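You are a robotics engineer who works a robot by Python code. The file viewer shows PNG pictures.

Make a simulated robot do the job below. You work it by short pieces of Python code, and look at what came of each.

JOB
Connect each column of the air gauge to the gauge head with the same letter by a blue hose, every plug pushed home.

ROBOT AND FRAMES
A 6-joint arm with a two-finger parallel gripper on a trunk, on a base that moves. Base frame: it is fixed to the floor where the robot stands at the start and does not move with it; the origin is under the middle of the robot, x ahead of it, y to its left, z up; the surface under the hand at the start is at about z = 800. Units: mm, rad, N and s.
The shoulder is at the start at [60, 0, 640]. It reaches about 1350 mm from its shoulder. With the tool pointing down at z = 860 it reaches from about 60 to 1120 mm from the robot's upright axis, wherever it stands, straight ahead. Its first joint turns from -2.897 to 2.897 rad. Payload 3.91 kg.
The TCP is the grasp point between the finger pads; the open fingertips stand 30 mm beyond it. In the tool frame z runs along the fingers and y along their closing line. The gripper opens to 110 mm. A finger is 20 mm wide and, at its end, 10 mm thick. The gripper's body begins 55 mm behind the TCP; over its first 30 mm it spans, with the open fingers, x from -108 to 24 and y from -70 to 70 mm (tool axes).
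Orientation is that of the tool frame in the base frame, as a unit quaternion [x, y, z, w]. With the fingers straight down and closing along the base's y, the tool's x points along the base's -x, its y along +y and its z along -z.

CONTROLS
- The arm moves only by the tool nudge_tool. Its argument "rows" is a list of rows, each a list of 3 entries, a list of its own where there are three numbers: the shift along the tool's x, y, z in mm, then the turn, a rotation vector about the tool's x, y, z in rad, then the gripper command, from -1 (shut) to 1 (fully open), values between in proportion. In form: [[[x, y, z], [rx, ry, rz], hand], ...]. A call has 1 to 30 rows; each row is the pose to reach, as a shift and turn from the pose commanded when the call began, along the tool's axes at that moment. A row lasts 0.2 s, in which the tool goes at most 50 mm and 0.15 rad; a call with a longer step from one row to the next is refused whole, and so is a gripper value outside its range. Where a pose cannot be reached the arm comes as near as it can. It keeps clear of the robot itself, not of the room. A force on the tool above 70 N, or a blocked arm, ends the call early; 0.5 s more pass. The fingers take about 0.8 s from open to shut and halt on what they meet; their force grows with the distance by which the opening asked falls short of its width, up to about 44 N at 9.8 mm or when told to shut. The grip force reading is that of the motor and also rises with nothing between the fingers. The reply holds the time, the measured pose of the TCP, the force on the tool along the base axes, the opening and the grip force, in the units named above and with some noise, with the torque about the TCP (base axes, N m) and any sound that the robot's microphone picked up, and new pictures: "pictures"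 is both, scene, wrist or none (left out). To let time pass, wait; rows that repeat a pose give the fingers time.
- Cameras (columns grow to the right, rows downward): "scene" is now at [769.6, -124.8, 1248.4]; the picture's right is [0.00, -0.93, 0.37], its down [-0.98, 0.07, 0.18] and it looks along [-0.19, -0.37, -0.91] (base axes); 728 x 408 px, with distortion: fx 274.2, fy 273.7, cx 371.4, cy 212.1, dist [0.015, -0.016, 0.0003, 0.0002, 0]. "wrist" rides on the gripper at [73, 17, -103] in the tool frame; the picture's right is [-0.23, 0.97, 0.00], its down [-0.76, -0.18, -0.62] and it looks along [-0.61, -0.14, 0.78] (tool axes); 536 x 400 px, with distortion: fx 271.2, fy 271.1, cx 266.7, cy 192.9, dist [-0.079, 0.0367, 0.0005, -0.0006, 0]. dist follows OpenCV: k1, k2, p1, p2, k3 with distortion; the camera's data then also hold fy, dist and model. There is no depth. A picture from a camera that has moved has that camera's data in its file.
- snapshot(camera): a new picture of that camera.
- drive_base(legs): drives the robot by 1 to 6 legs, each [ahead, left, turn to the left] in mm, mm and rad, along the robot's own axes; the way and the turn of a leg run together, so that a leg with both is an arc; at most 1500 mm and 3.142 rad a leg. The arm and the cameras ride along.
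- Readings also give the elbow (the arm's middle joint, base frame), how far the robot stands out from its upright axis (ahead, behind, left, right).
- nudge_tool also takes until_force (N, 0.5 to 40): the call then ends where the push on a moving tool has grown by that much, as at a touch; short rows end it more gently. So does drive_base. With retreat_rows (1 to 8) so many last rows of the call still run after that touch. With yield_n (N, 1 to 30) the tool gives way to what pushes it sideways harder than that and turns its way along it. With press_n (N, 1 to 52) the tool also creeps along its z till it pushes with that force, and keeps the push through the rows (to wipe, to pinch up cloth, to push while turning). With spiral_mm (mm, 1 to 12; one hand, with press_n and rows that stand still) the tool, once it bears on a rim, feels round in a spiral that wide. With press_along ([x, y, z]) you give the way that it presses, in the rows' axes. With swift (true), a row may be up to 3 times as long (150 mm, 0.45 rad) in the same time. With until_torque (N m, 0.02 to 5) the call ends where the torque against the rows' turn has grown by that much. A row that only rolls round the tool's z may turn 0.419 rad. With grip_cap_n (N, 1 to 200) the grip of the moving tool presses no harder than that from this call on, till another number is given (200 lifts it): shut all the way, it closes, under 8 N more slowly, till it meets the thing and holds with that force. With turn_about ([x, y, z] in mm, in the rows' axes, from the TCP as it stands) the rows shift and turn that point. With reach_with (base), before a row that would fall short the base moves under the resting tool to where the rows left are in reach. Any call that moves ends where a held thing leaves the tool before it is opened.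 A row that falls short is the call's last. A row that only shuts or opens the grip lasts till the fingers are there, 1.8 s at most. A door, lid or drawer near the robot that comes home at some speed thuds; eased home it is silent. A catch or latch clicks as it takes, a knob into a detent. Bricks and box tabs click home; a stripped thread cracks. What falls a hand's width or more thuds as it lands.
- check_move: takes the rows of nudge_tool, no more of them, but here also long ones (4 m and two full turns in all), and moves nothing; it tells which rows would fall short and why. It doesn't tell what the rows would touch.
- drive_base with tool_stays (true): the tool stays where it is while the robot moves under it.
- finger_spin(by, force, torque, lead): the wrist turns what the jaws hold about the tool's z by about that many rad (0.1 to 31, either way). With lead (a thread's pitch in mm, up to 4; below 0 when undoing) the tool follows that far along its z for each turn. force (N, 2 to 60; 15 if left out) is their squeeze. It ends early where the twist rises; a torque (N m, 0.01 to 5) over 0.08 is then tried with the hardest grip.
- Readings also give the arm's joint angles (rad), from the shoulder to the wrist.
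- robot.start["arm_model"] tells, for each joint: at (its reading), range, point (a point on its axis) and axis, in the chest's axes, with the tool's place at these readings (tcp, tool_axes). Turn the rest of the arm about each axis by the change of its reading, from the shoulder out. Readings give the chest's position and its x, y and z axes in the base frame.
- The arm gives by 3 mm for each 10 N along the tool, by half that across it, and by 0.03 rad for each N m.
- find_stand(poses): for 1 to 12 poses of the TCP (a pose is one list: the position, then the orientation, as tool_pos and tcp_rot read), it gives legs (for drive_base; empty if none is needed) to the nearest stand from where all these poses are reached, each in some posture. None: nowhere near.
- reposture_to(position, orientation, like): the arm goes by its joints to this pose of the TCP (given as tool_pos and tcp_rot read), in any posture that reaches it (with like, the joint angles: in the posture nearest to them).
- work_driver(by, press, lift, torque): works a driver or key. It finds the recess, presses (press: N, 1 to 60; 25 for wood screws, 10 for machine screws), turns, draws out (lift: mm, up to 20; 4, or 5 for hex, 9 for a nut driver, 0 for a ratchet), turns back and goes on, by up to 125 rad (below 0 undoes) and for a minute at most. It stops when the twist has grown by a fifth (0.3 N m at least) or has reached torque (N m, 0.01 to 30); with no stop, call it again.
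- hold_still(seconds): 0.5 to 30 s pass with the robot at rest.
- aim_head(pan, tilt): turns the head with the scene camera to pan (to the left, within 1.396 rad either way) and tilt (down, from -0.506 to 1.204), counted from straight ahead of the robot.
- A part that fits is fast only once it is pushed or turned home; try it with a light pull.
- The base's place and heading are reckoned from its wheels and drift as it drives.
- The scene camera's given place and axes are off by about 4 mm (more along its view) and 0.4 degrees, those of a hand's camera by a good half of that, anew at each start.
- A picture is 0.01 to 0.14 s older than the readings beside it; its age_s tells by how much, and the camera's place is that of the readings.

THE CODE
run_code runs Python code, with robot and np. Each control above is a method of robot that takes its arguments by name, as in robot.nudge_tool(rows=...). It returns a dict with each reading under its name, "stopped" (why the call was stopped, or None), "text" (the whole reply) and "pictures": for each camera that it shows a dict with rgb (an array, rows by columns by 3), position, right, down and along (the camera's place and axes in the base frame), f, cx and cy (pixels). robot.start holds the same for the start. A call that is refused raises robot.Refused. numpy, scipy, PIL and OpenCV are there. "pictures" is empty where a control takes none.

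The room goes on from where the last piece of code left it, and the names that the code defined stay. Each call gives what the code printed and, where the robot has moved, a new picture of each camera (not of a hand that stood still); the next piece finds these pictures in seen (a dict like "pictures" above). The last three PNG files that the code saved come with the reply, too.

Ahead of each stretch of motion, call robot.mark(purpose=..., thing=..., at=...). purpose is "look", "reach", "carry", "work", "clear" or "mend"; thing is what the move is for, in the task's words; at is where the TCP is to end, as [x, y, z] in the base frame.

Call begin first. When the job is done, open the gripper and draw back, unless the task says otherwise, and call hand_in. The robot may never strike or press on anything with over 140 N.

Request:
begin()

```text
The code runs in /workdir/runs/start0.
t: 0.0
tool_pos: [677.8, -90.2, 1207.1]
tcp_rot: [0.001, 1.0, 0.0, -0.001]
wrist_force: [-0.2, 0.2, 0.0]
wrist_torque: [0.0, 0.02, -0.03]
grip_width: 110.0
grasp_force: 0.1
joint angles: [0.145, 0.098, 0.0, 1.208, 0.0, 1.834, -0.145]
elbow: [162.2, -15.1, 1227.9]
robot x, y, heading: [-1.5, -0.6, -0.001]
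stands out: [798.0, 305.0, 305.0, 305.0]
chest position: [61.9, -0.1, 639.1]
chest axes: [[1.0, 0.0, -0.0034], [0.0, 1.0, 0.0004], [0.0034, -0.0004, 1.0]]
head pan, tilt: [-0.382, 0.192]
at 0 s; pictures: scene, wrist
```

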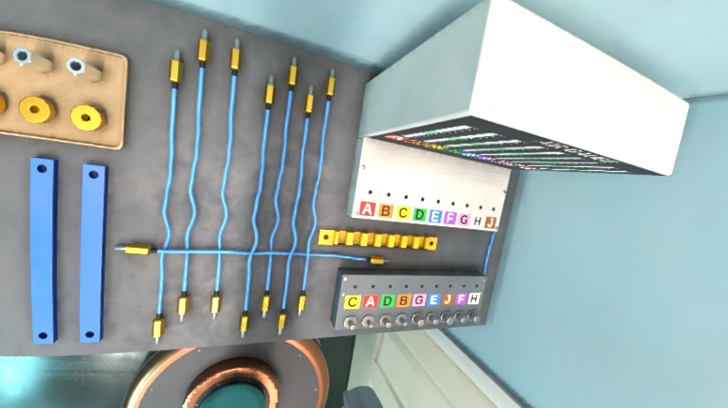

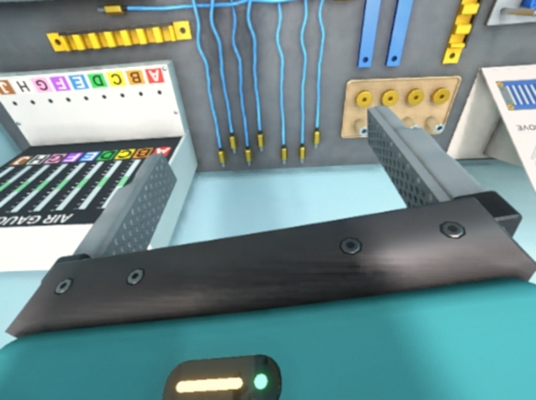

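```python
import cv2, json
from PIL import Image
print({k:(v if k not in('pictures',) else None) for k,v in robot.start.items()})
for c,p in robot.start['pictures'].items():
    print(c,{k:v for k,v in p.items() if k!='rgb'})
    im=Image.fromarray(p['rgb']); im.resize((im.width*3,im.height*3),Image.LANCZOS).save(f'{c}0.png')
```

```text
{'stopped': None, 'text': 't: 0.0\ntool_pos: [677.8, -90.2, 1207.1]\ntcp_rot: [0.001, 1.0, 0.0, -0.001]\nwrist_force: [-0.2, 0.2, 0.0]\nwrist_torque: [0.0, 0.02, -0.03]\ngrip_width: 110.0\ngrasp_force: 0.1\njoint angles: [0.145, 0.098, 0.0, 1.208, 0.0, 1.834, -0.145]\nelbow: [162.2, -15.1, 1227.9]\nrobot x, y, heading: [-1.5, -0.6, -0.001]\nstands out: [798.0, 305.0, 305.0, 305.0]\nchest position: [61.9, -0.1, 639.1]\nchest axes: [[1.0, 0.0, -0.0034], [0.0, 1.0, 0.0004], [0.0034, -0.0004, 1.0]]\nhead pan, tilt: [-0.382, 0.192]', 't': 0.0, 'tool_pos': [677.8, -90.2, 1207.1], 'tcp_rot': [0.001, 1.0, 0.0, -0.001], 'wrist_force': [-0.2, 0.2, 0.0], 'wrist_torque': [0.0, 0.02, -0.03], 'grip_width': 110.0, 'grasp_force': 0.1, 'joint angles': [0.145, 0.098, 0.0, 1.208, 0.0, 1.834, -0.145], 'elbow': [162.2, -15.1, 1227.9], 'robot x, y, heading': [-1.5, -0.6, -0.001], 'stands out': [798.0, 305.0, 305.0, 305.0], 'chest position': [61.9, -0.1, 639.1], 'chest axes': [[1.0, 0.0, -0.0034], [0.0, 1.0, 0.0004], [0.0034, -0.0004, 1.0]], 'head pan, tilt': [-0.382, 0.192], 'pictures': None, 'arm_model': {'at': [0.14434, 0.09704, 0.0, 1.20794, 0.00017, 1.83434, -0.14434], 'range': [[-2.86234, 2.86234], [-1.46608, 2.05949], [0.0, 0.0], [0.03491, 2.56563], [-2.86234, 2.86234], [-2.00713, 2.00713], [-3.00197, 3.00197]], 'point': [[-1.7, 0.2, -149.3], [-2.2, 0.2, 0.7], [14.3, -2.2, 177.8], [98.3, -14.5, 586.6], [253.1, -37.0, 677.7], [608.1, -88.6, 776.7], [608.5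, -88.7, 706.7]], 'axis': [[0.0034, -0.0004, -1.0], [0.1439, 0.9896, 0.0001], [0.0, 0.0, 0.0], [0.1439, 0.9896, 0.0001], [0.954, -0.1388, 0.2659], [0.1438, 0.9896, 0.0004], [0.0056, -0.0004, -1.0]], 'slides': [False, False, False, False, False, False, False], 'tcp': [609.2, -88.7, 571.7], 'tool_axes': [[-1.0, 0.0, -0.0056], [0.0, 1.0, -0.0004], [0.0056, -0.0004, -1.0]]}}
scene {'position': array([ 769.6, -124.8, 1248.4]), 'right': array([ 4.000e-04, -9.278e-01,  3.730e-01]), 'down': array([-0.9814,  0.0712,  0.1781]), 'along': array([-0.1918, -0.3662, -0.9106]), 'f': 274.2, 'cx': 371.4, 'cy': 212.1, 'fy': 273.7, 'dist': array([ 0.015 , -0.016 ,  0.0003,  0.0002,  0.    ]), 'model': 'radial', 'age_s': 0.029}
wrist {'position': array([ 606.3,  -72.1, 1309.7]), 'right': array([ 0.2271,  0.9738, -0.001 ]), 'down': array([ 0.7621, -0.1772,  0.6228]), 'along': array([ 0.6063, -0.1422, -0.7824]), 'f': 271.2, 'cx': 266.7, 'cy': 192.9, 'fy': 271.1, 'dist': array([-0.079 ,  0.0367,  0.0005, -0.0006,  0.    ]), 'model': 'radial', 'age_s': 0.041}
at 0 s; pictures: wrist0.png
```

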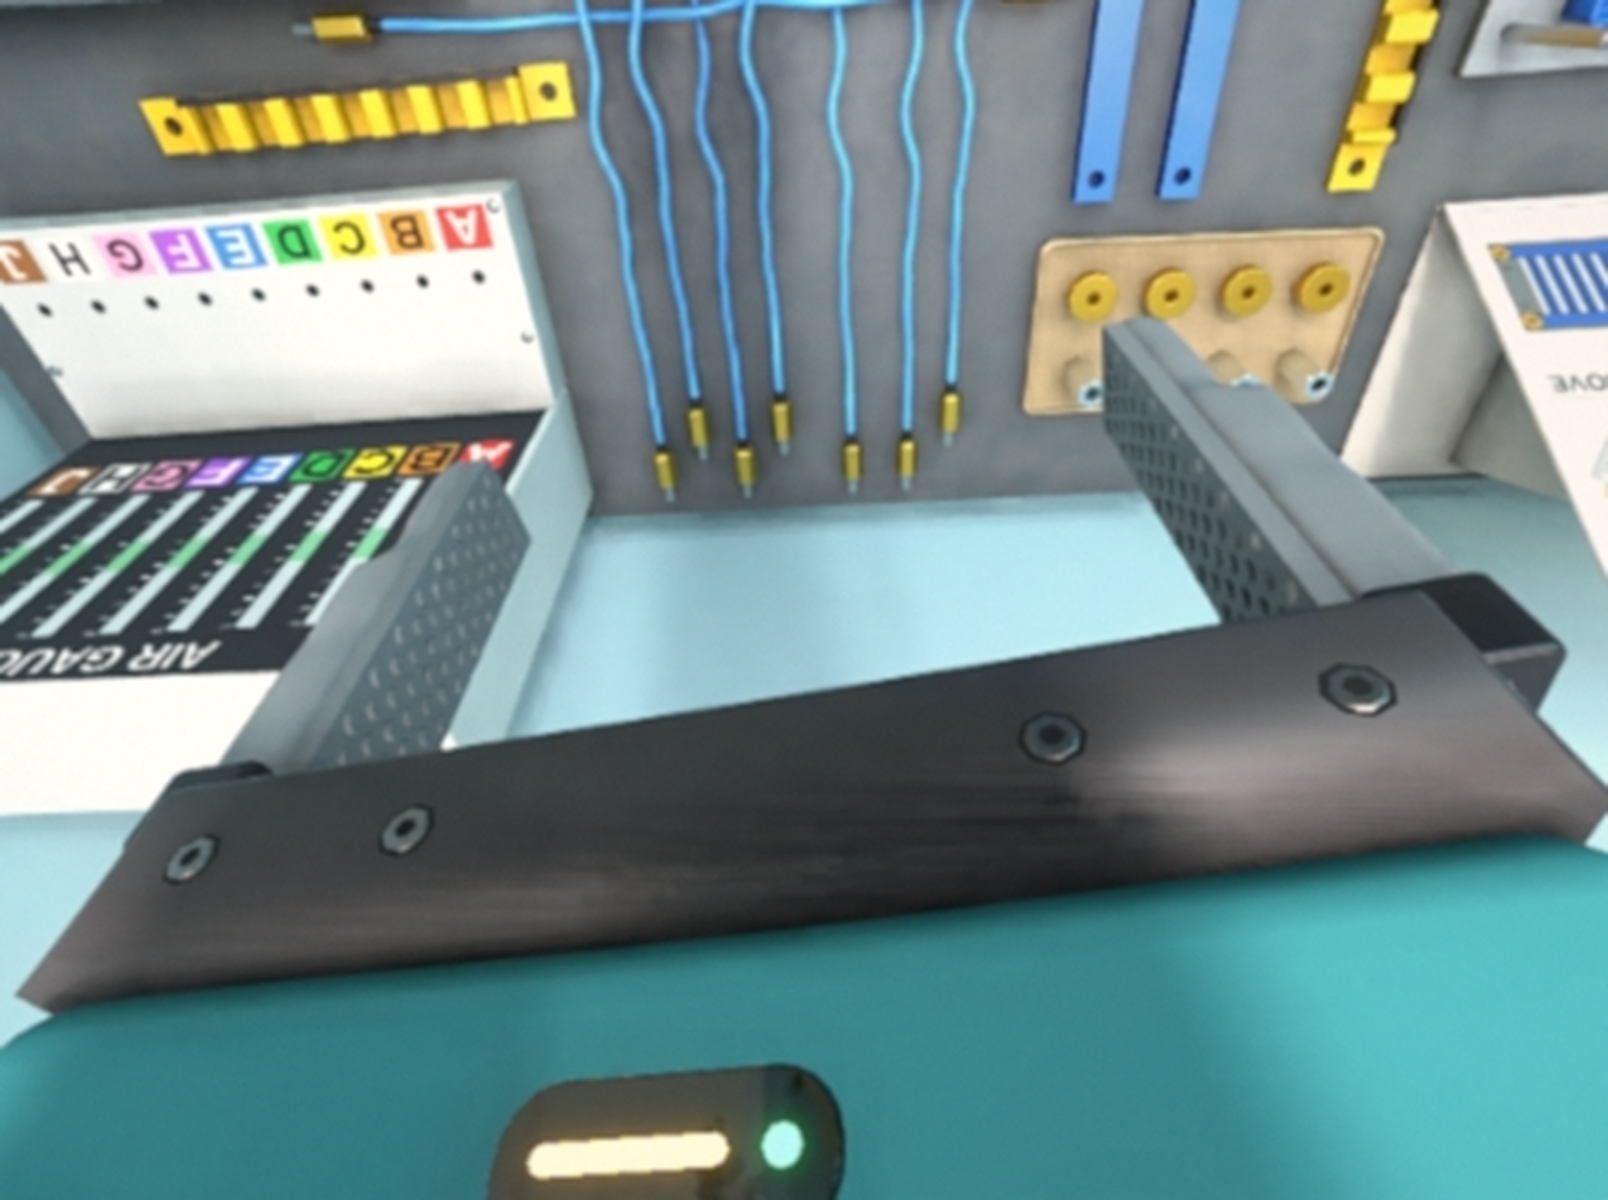

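View /workdir/runs/start0/scene0.png

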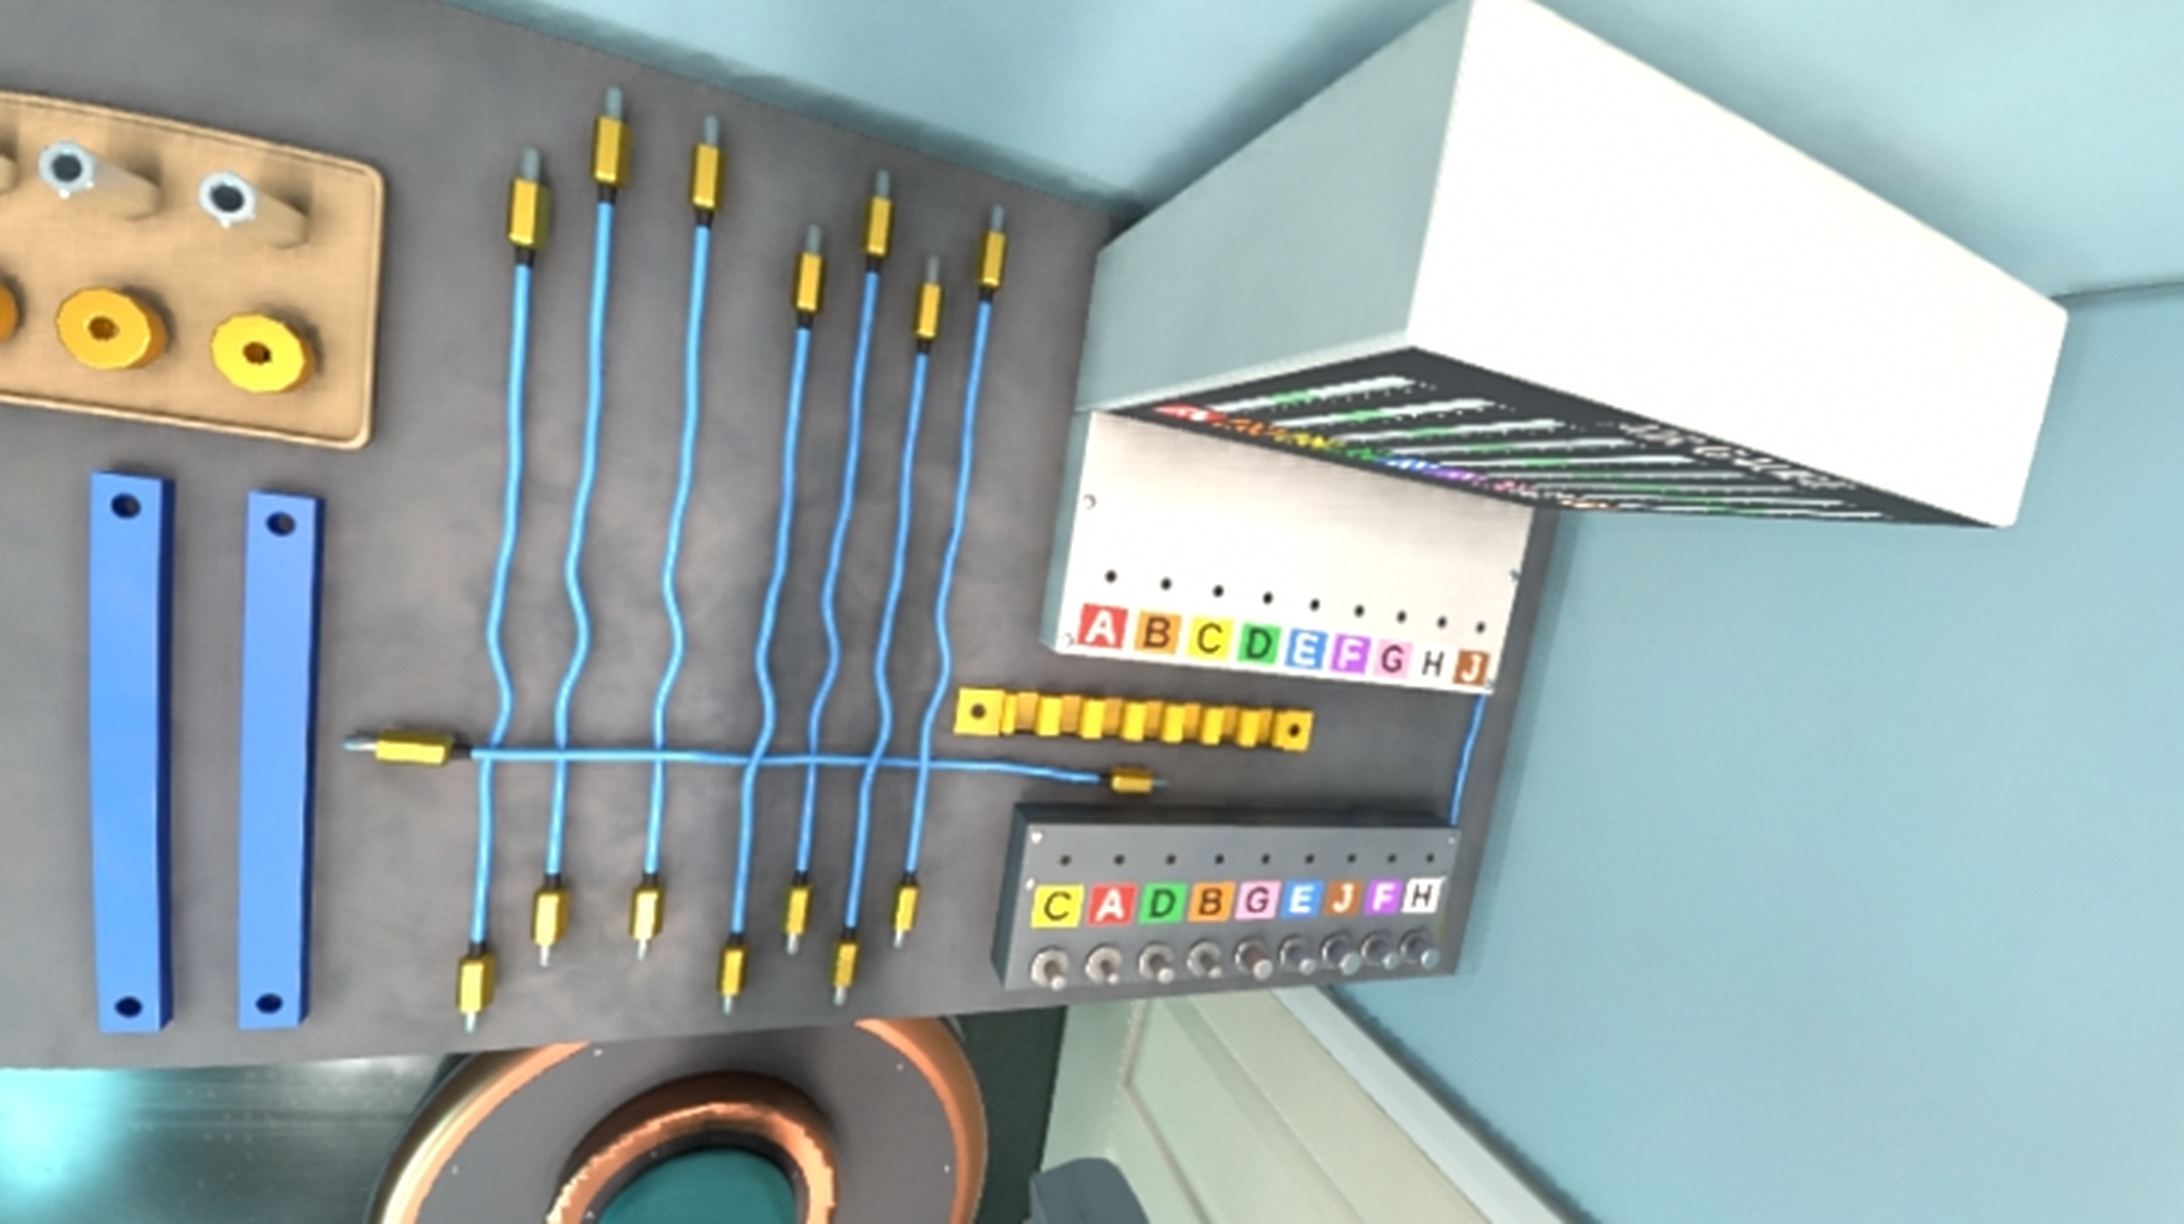

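```python
from scipy.spatial.transform import Rotation as Rot
np.set_printoptions(precision=2,suppress=True,linewidth=160)
def K(p): return np.array([[p['f'],0,p['cx']],[0,p.get('fy',p['f']),p['cy']],[0,0,1.]])
def Rc(p): return np.array([p['right'],p['down'],p['along']],float).T
def ray(p,uv):
    n=cv2.undistortPointsIter(np.array(uv,float).reshape(-1,1,2),K(p),np.array(p['dist'],float),None,None,(3,50,1e-9)).reshape(-1,2)
    d=np.c_[n,np.ones(len(n))]@Rc(p).T
    d/=np.linalg.norm(d,axis=1)[:,None]
    return d[0] if np.ndim(uv)==1 else d
def proj(p,X):
    X=np.array(X,float); c=(X.reshape(-1,3)-p['position'])@Rc(p)
    uv,_=cv2.projectPoints(c,np.zeros(3),np.zeros(3),K(p),np.array(p['dist'],float))
    uv=uv.reshape(-1,2)
    return uv[0] if X.ndim==1 else uv
def onz(p,uv,z):
    d=ray(p,uv); o=np.array(p['position'])
    if d.ndim==1: return o+d*(z-o[2])/d[2]
    return o+d*((z-o[2])/d[:,2])[:,None]
def tri(*obs):
    A=np.zeros((3,3));b=np.zeros(3)
    for p,uv in obs:
        d=ray(p,uv);M=np.eye(3)-np.outer(d,d);A+=M;b+=M@p['position']
    X=np.linalg.solve(A,b)
    return X,[np.round(proj(p,X)-np.array(uv),1) for p,uv in obs]
def crop(p,x0,y0,x1,y1,s,name,grid=10):
    im=p['rgb'] if isinstance(p,dict) else p
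    x0=int(max(0,x0));y0=int(max(0,y0));x1=int(min(im.shape[1],x1));y1=int(min(im.shape[0],y1))
    c=cv2.resize(im[y0:y1,x0:x1],None,fx=s,fy=s,interpolation=cv2.INTER_CUBIC).copy()
    if grid:
        for x in range((x0//grid+1)*grid,x1,grid):
            X=int((x-x0+.5)*s);cv2.line(c,(X,0),(X,8),(255,0,0),1);cv2.putText(c,str(x),(X-12,20),0,.35,(255,0,0),1)
        for y in range((y0//grid+1)*grid,y1,grid):
            Y=int((y-y0+.5)*s);cv2.line(c,(0,Y),(8,Y),(255,0,0),1);cv2.putText(c,str(y),(10,Y+4),0,.35,(255,0,0),1)
    if name: Image.fromarray(c).save(name)
    return c
S0=robot.start['pictures']['scene'];W0=robot.start['pictures']['wrist']
def u3(x,y): return [(x+.5)/3-.5,(y+.5)/3-.5]
sg=[(1111,576),(1166,584),(1218,591),(1268,598),(1314,604),(1359,611),(1401,616),(1442,622),(1480,627)]
wg=[(479,277),(423,282),(367,286),(313,290),(259,295),(205,299),(152,303),(98,306),(45,310)]
for a,b in zip(sg,wg): print(tri((S0,u3(*a)),(W0,u3(*b))))
print('plugs')
for a,b in zip([(528,212),(610,150),(706,177),(809,283),(878,227),(928,311),(992,260)],[(949,413),(906,457),(852,461),(781,420),(744,465),(698,427),(666,470)]): print(tri((S0,u3(*a)),(W0,u3(*b))))
print(tri((S0,u3(1131,780)),(W0,u3(340,27))))
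print('comb',tri((S0,u3(978,712)),(W0,u3(548,91))),tri((S0,u3(1294,730)),(W0,u3(174,126))))
crop(S0,440,190,540,340,8,'a.png')
```

```text
(array([ 714.46, -295.9 ,  819.88]), [array([0.7, 0.1]), array([ 0.7, -0.1])])
(array([ 708.47, -329.75,  821.28]), [array([0.8, 0.1]), array([ 0.8, -0.2])])
(array([ 702.38, -365.12,  819.86]), [array([1. , 0.1]), array([ 1. , -0.3])])
(array([ 696.28, -399.97,  819.4 ]), [array([0.8, 0.1]), array([ 0.8, -0.2])])
(array([ 690.57, -434.36,  819.48]), [array([1. , 0.1]), array([ 1. , -0.3])])
(array([ 684.2 , -468.6 ,  820.37]), [array([0.9, 0.1]), array([ 1. , -0.3])])
(array([ 678.44, -504.41,  818.72]), [array([1. , 0.1]), array([ 1.1, -0.4])])
(array([ 671.97, -540.14,  818.05]), [array([0.9, 0. ]), array([ 1. , -0.4])])
(array([ 666.25, -574.35,  818.38]), [array([0.9, 0. ]), array([ 1. , -0.4])])
plugs
(array([882.54, -31.91, 795.99]), [array([-0.7, -0.3]), array([-0.4, -0.1])])
(array([911.6 , -66.1 , 794.98]), [array([-0.2, -0.1]), array([-0.1, -0. ])])
(array([ 903.61, -104.37,  799.49]), [array([0., 0.]), array([-0., -0.])])
(array([ 862.02, -146.24,  796.27]), [array([0.3, 0.1]), array([0.2, 0. ])])
(array([ 890.36, -180.48,  797.86]), [array([0.6, 0.3]), array([0.4, 0. ])])
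(array([ 852.46, -203.09,  799.52]), [array([0.6, 0.2]), array([ 0.5, -0. ])])
(array([ 879.87, -236.49,  800.35]), [array([0.3, 0.1]), array([ 0.2, -0. ])])
(array([ 577.54, -323.02,  787.05]), [array([0.8, 0.1]), array([ 1.1, -0.1])])
comb (array([ 633.91, -224.73,  787.87]), [array([0.7, 0.1]), array([ 0.8, -0. ])]) (array([ 597.13, -445.01,  787.77]), [array([0.7, 0.1]), array([ 1. , -0.2])])
at 0 s; pictures: a.png
```

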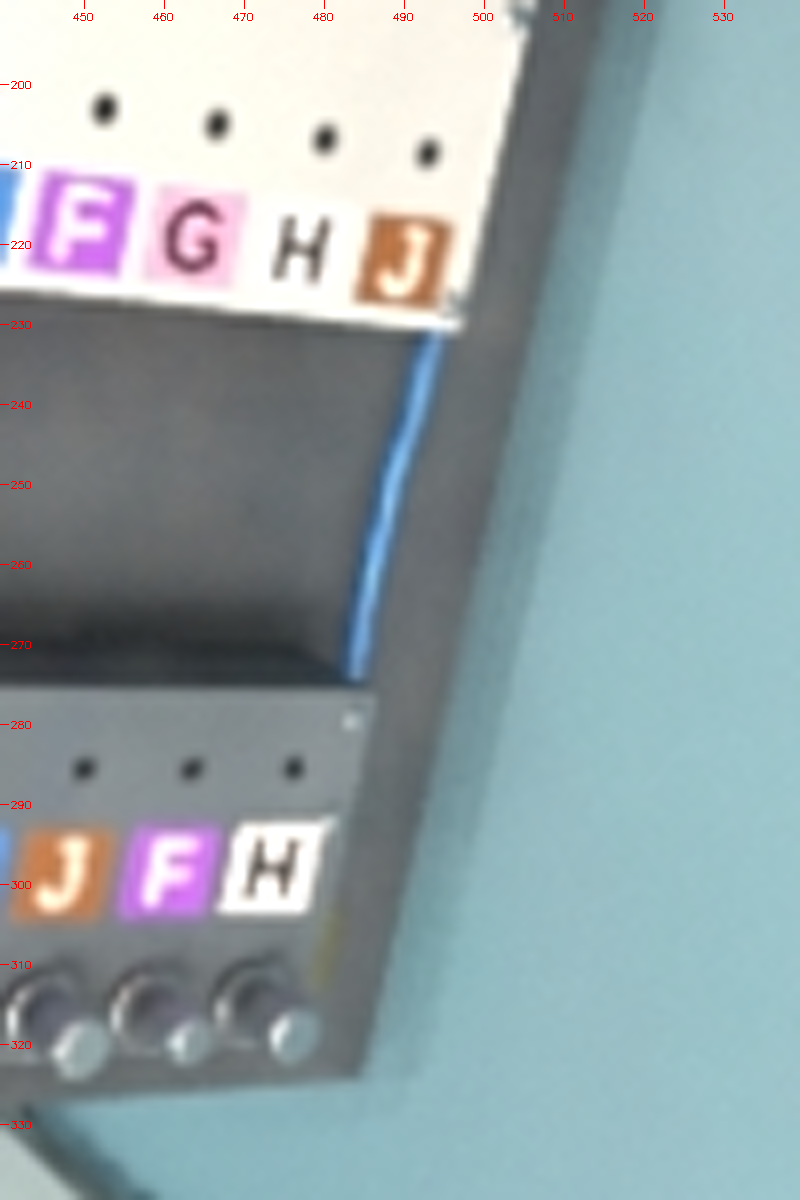

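```python
def ortho(p,x0,x1,y0,y1,z,s=1.5,name=None,grid=50):
    # picture: up=+x, left=+y
    xs=np.arange(x1,x0,-1/s);ys=np.arange(y1,y0,-1/s)
    X,Y=np.meshgrid(xs,ys,indexing='ij')
    P=np.stack([X,Y,np.full_like(X,z)],-1).reshape(-1,3)
    c=(P-p['position'])@Rc(p)
    x=c[:,0]/c[:,2];y=c[:,1]/c[:,2];r2=x*x+y*y;k1,k2,p1,p2,k3=p['dist']
    f=1+k1*r2+k2*r2*r2
    u=p['f']*(x*f+2*p1*x*y+p2*(r2+2*x*x))+p['cx'];v=p['fy']*(y*f+p1*(r2+2*y*y)+2*p2*x*y)+p['cy']
    bad=(c[:,2]<=1)|(r2>3);u[bad]=-10;v[bad]=-10
    im=cv2.remap(p['rgb'],u.reshape(X.shape).astype('f4'),v.reshape(X.shape).astype('f4'),cv2.INTER_CUBIC)
    if grid:
        for gx in range(int(np.ceil(x0/grid))*grid,int(x1),grid):
            r=int((x1-gx)*s);cv2.line(im,(0,r),(12,r),(255,0,0),1);cv2.putText(im,str(gx),(14,r+4),0,.4,(255,0,0),1)
            for gy in range(int(np.ceil(y0/grid))*grid,int(y1),grid):
                cv2.drawMarker(im,(int((y1-gy)*s),r),(255,0,0),cv2.MARKER_CROSS,5,1)
        for gy in range(int(np.ceil(y0/grid))*grid,int(y1),grid):
            q=int((y1-gy)*s);cv2.line(im,(q,0),(q,12),(255,0,0),1);cv2.putText(im,str(gy),(q-14,24),0,.4,(255,0,0),1)
    if name: Image.fromarray(im).save(name)
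    return im
ortho(S0,350,1020,-750,200,795,1.6,'a.png');ortho(W0,350,1020,-750,400,795,1.3,'b.png');
```

```text
at 0 s; pictures: a.png, b.png
```

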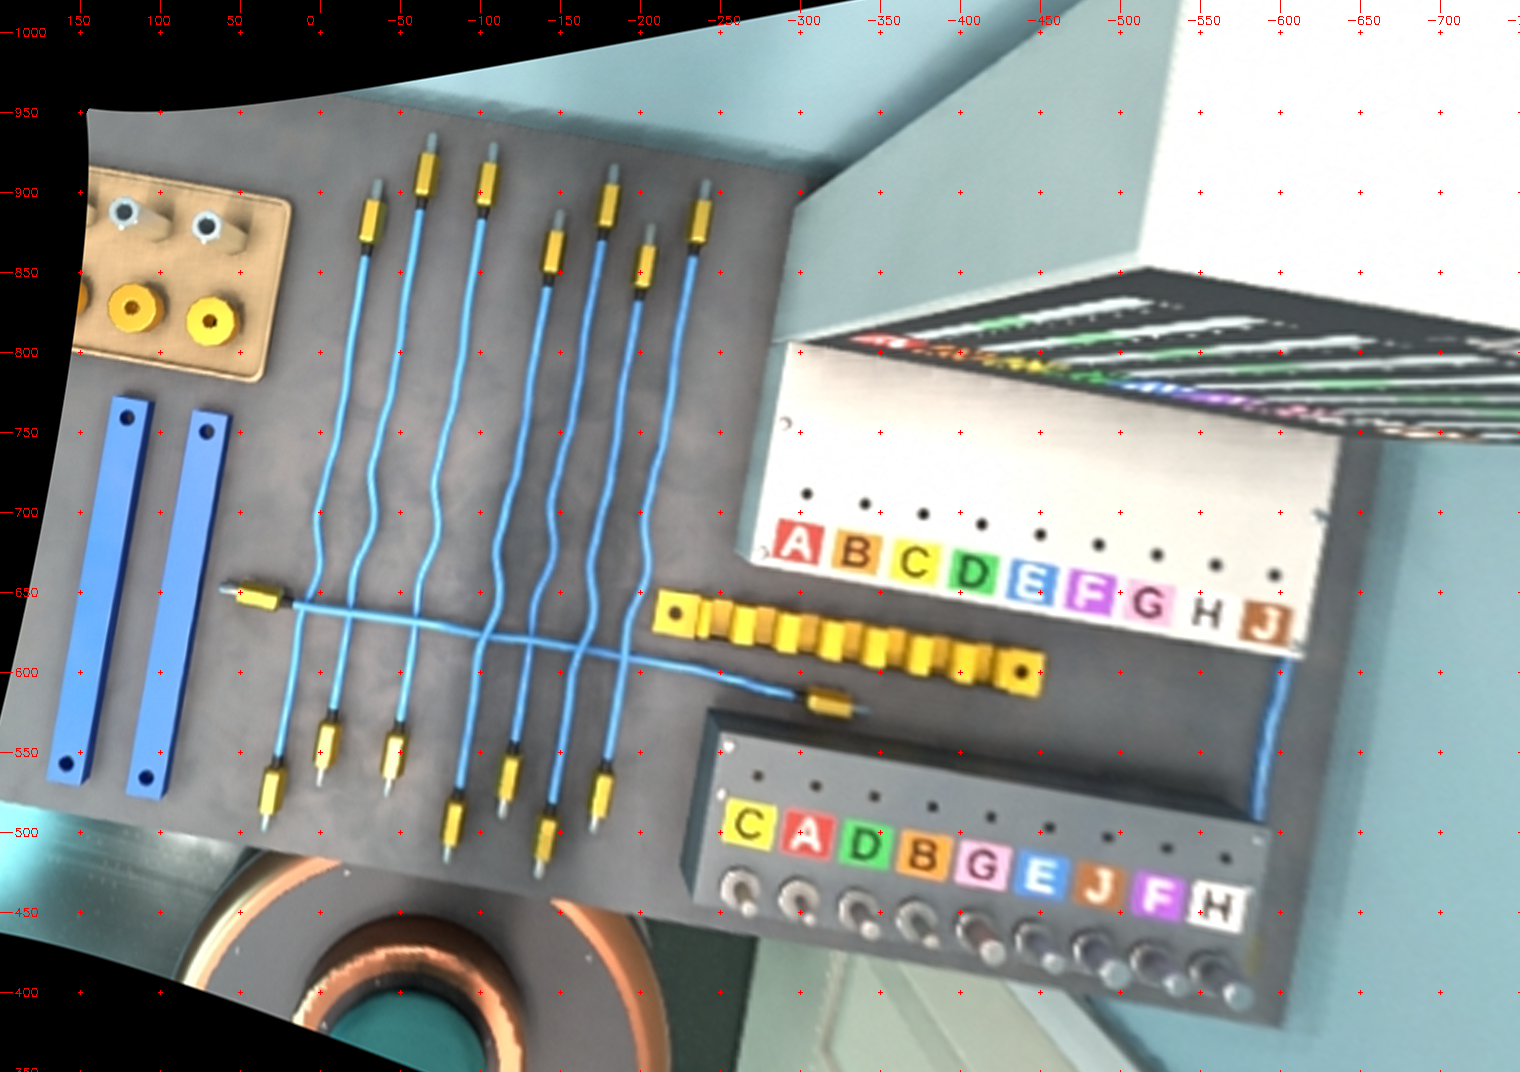

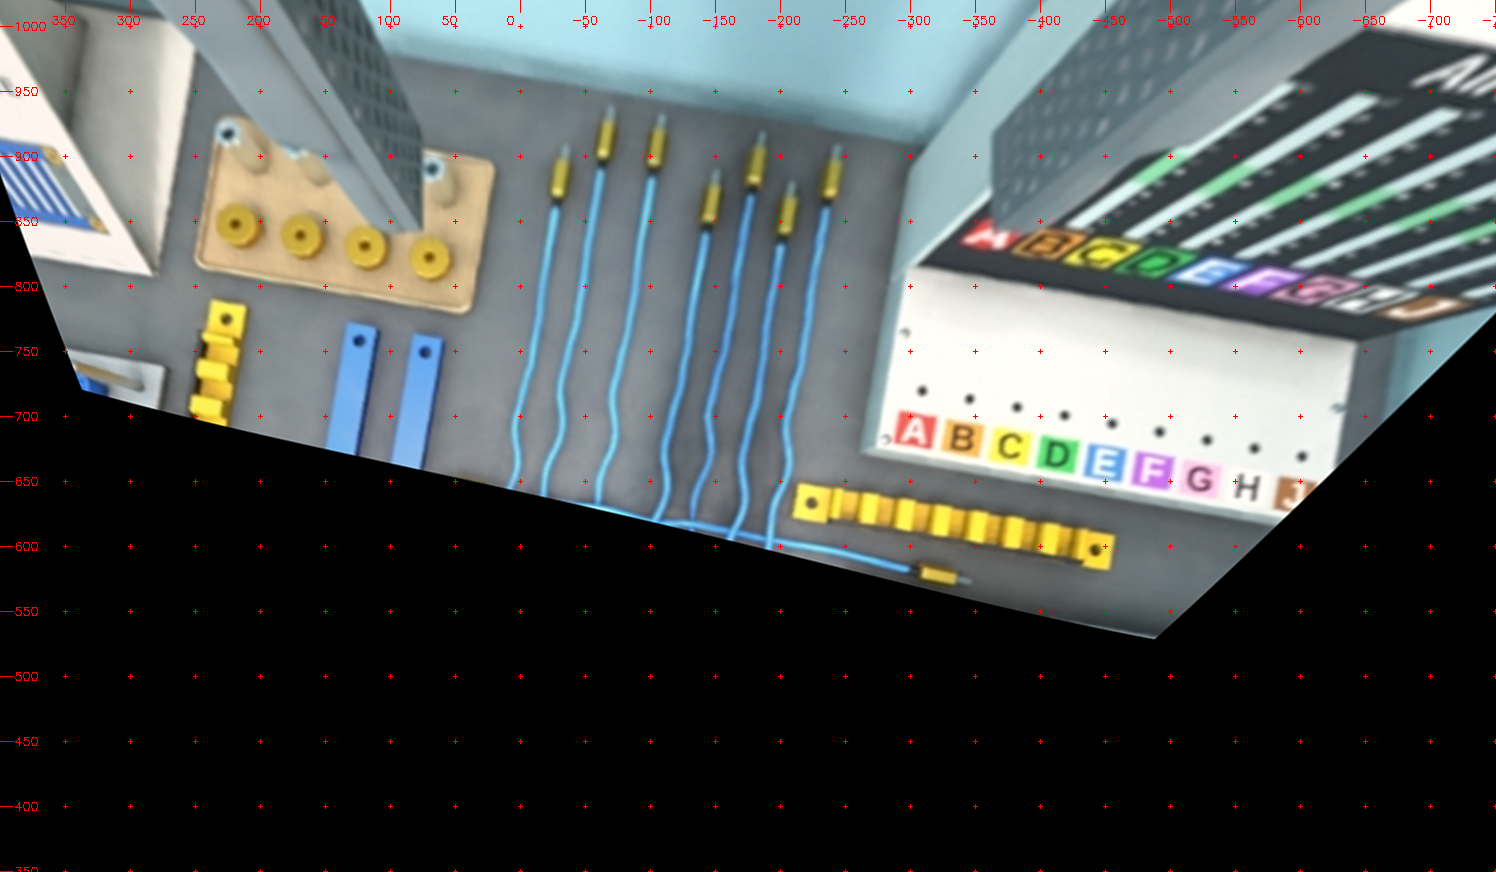

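```python
robot.mark(purpose="look",thing="bench with the blue hoses",at=[678,-90,1207])
r=robot.aim_head(pan=0.45,tilt=0.55)
print(r['text']); S1=r['pictures']['scene']; print({k:v for k,v in S1.items() if k!='rgb'})
crop(S1,0,0,728,408,2.5,'a.png',50);
```

```text
t: 1.5
tool_pos: [678.0, -90.6, 1206.8]
tcp_rot: [0.001, 1.0, 0.0, -0.001]
wrist_force: [-0.1, 0.1, -0.7]
wrist_torque: [-0.02, -0.02, 0.01]
grip_width: 110.0
grasp_force: 0.0
joint angles: [0.145, 0.098, 0.0, 1.208, 0.0, 1.834, -0.145]
elbow: [158.7, -12.0, 1225.5]
robot x, y, heading: [-1.5, -0.6, -0.001]
stands out: [788.0, 305.0, 305.0, 305.0]
chest position: [61.9, -0.1, 639.1]
chest axes: [[1.0, 0.0, -0.0034], [0.0, 1.0, 0.0004], [0.0034, -0.0004, 1.0]]
head pan, tilt: [0.419, 0.538]
{'position': array([ 737.5,  -53. , 1252.4]), 'right': array([-0.  , -0.91, -0.41]), 'down': array([-0.86, -0.21,  0.47]), 'along': array([-0.51,  0.35, -0.78]), 'f': 274.2, 'cx': 371.4, 'cy': 212.1, 'fy': 273.7, 'dist': array([ 0.01, -0.02,  0.  ,  0.  ,  0.  ]), 'model': 'radial', 'age_s': 0.032}
at 2 s; pictures: scene, wrist, a.png
```

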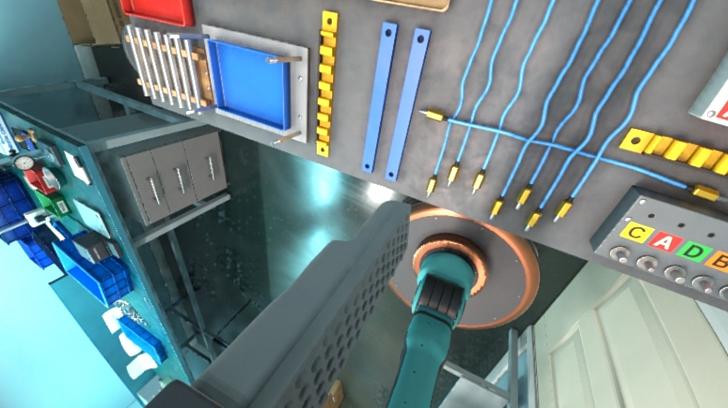

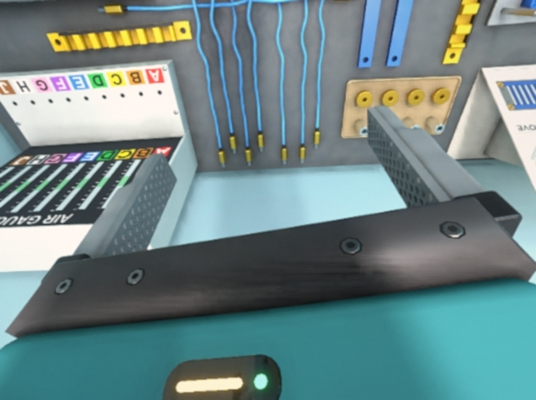

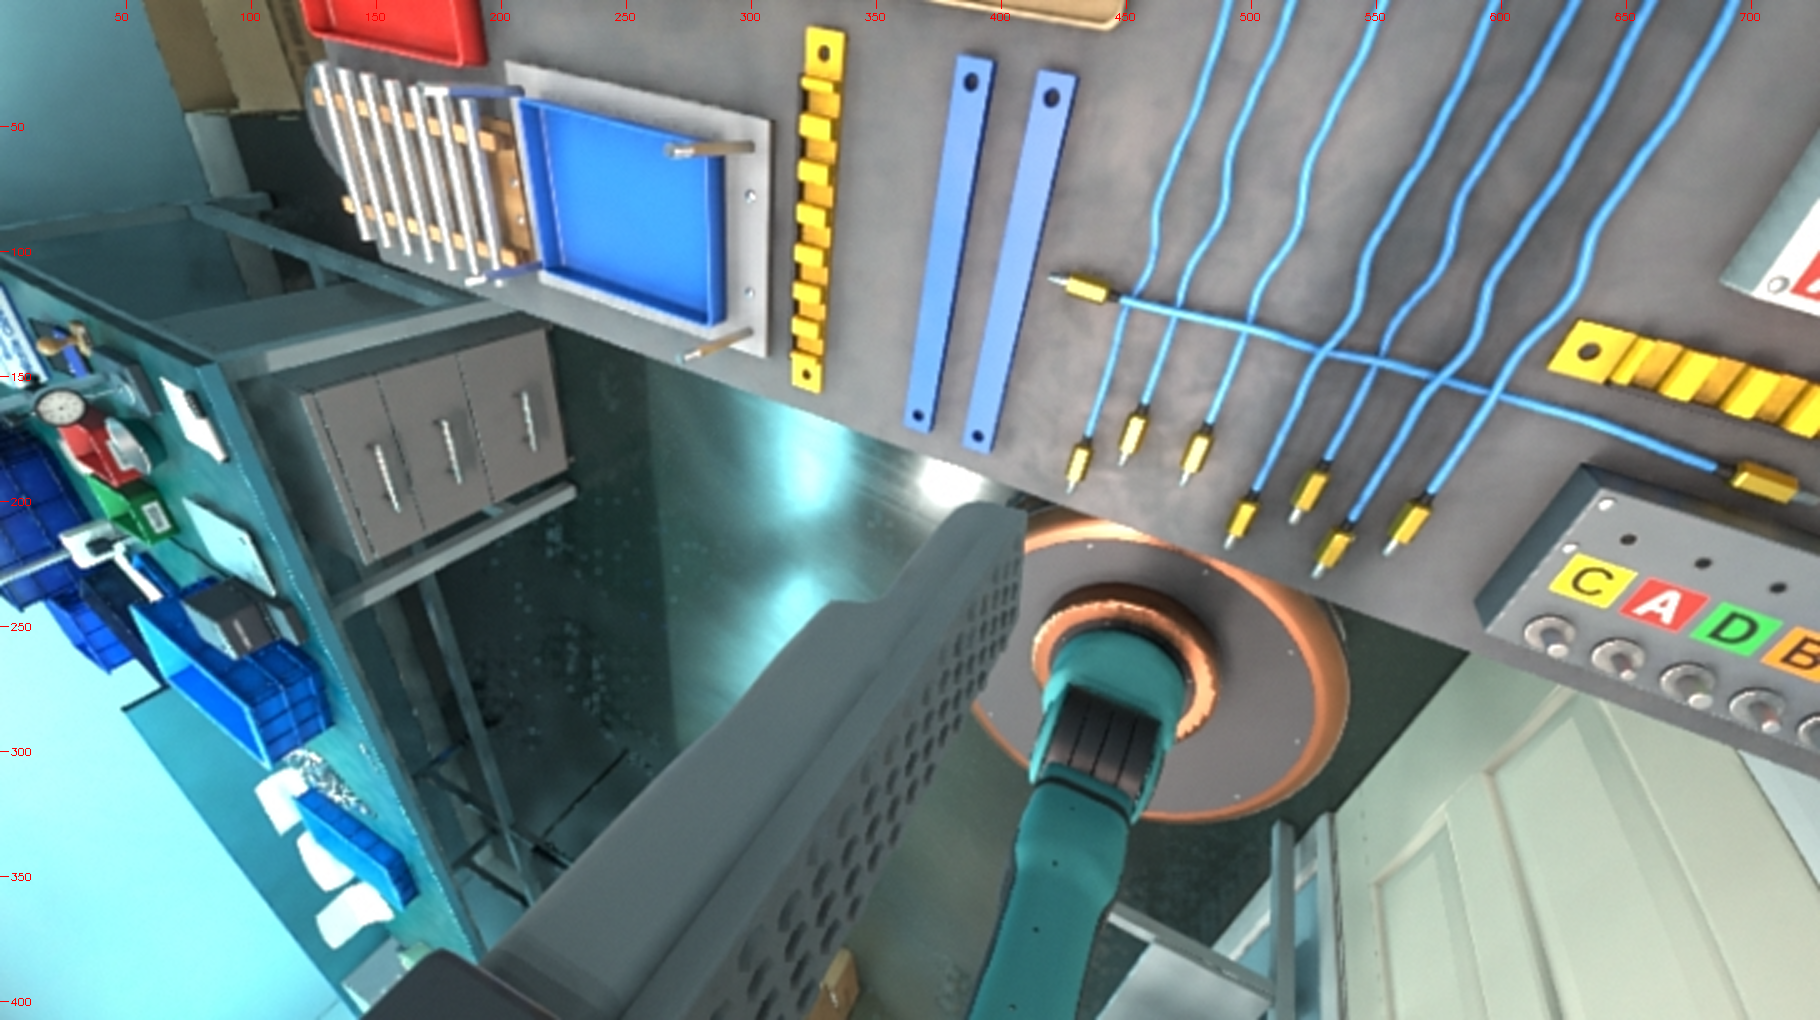

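```python
def u25(x,y): return [(x+.5)/2.5-.5,(y+.5)/2.5-.5]
psi=np.radians(-9.8)
Rt=Rot.from_euler('z',psi).as_matrix()
def T(X): return np.array(X,float)@Rt      # base -> bench (u,v,z)
def B(U): return np.array(U,float)@Rt.T    # bench -> base
print('floor line',T(onz(S1,u25(1470,652),0)),T(onz(S1,u25(1340,812),0)),T(onz(S0,u3(1065,1010),0)),T(onz(S0,u3(1040,1165),0)))
print('bench corner',T(onz(S0,[484,324],790)),'right edge',T(onz(S0,[514,192],790)),'front',T(onz(S0,u3(0,1070),790)),'back',T(onz(S0,u3(450,0),790)),T(onz(S0,u3(1140,205),790)))
# wall corner line
for q in [(2060,300),(2180,290)]:
    print('corner',[T(onz(S0,u3(*q),z)) for z in (900,1000,1050,1100)])
print('gauge',T(onz(S0,np.array([u3(*a) for a in sg]),820)))
sh=[(1065,860),(1119,859),(1170,859),(1219,859),(1265,859),(1309,859),(1351,858),(1391,858),(1430,858)]
print('head',T(onz(S0,np.array([u3(*a) for a in sh]),820)))
print('tower foot',T(onz(S0,u3(1092,410),820)),T(onz(S0,u3(1533,508),820)),'top',[T(onz(S0,u3(1412,347),z)) for z in (1040,1060,1080)])
print('hose9',T(onz(S0,np.array([[493.5,231],[484,274],[480.5,308]]),793)))
a=crop(S1,415,90,640,240,6,'a.png'); crop(S0,100,220,400,350,5,'b.png');
```

```text
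floor line [  16.23 -554.94    0.  ] [-471.41 -562.3     0.  ] [ -68.84 -550.78    0.  ] [-374.54 -551.39    0.  ]
bench corner [ 471.53 -531.62  790.  ] right edge [ 796.67 -532.01  790.  ] front [473.66 302.05 790.  ] back [952.46 152.77 790.  ] [ 960.74 -162.83  790.  ]
corner [array([1074.79, -889.63,  900.  ]), array([ 990.06, -631.98, 1000.  ]), array([ 947.7 , -503.16, 1050.  ]), array([ 905.34, -374.34, 1100.  ])]
corner [array([ 1145.42, -1112.39,   900.  ]), array([1040.43, -790.81, 1000.  ]), array([ 987.93, -630.01, 1050.  ]), array([ 935.43, -469.22, 1100.  ])]
gauge [[ 754.45 -168.57  820.  ]
 [ 754.2  -203.37  820.  ]
 [ 754.28 -238.16  820.  ]
 [ 754.19 -273.55  820.  ]
 [ 754.38 -307.84  820.  ]
 [ 753.85 -343.35  820.  ]
 [ 754.33 -377.97  820.  ]
 [ 754.08 -413.69  820.  ]
 [ 754.22 -448.35  820.  ]]
head [[ 585.25 -168.17  820.  ]
 [ 585.53 -202.9   820.  ]
 [ 585.21 -237.66  820.  ]
 [ 584.89 -272.9   820.  ]
 [ 584.59 -307.74  820.  ]
 [ 584.3  -342.79  820.  ]
 [ 584.74 -377.76  820.  ]
 [ 584.48 -412.87  820.  ]
 [ 584.21 -448.77  820.  ]]
tower foot [ 841.29 -142.5   820.  ] [ 840.92 -472.62  820.  ] top [array([ 848.06, -162.9 , 1040.  ]), array([ 841.49, -146.49, 1060.  ]), array([ 834.92, -130.09, 1080.  ])]
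hose9 [[ 702.7  -493.05  793.  ]
 [ 600.29 -493.04  793.  ]
 [ 515.82 -505.44  793.  ]]
at 2 s; pictures: a.png, b.png
```

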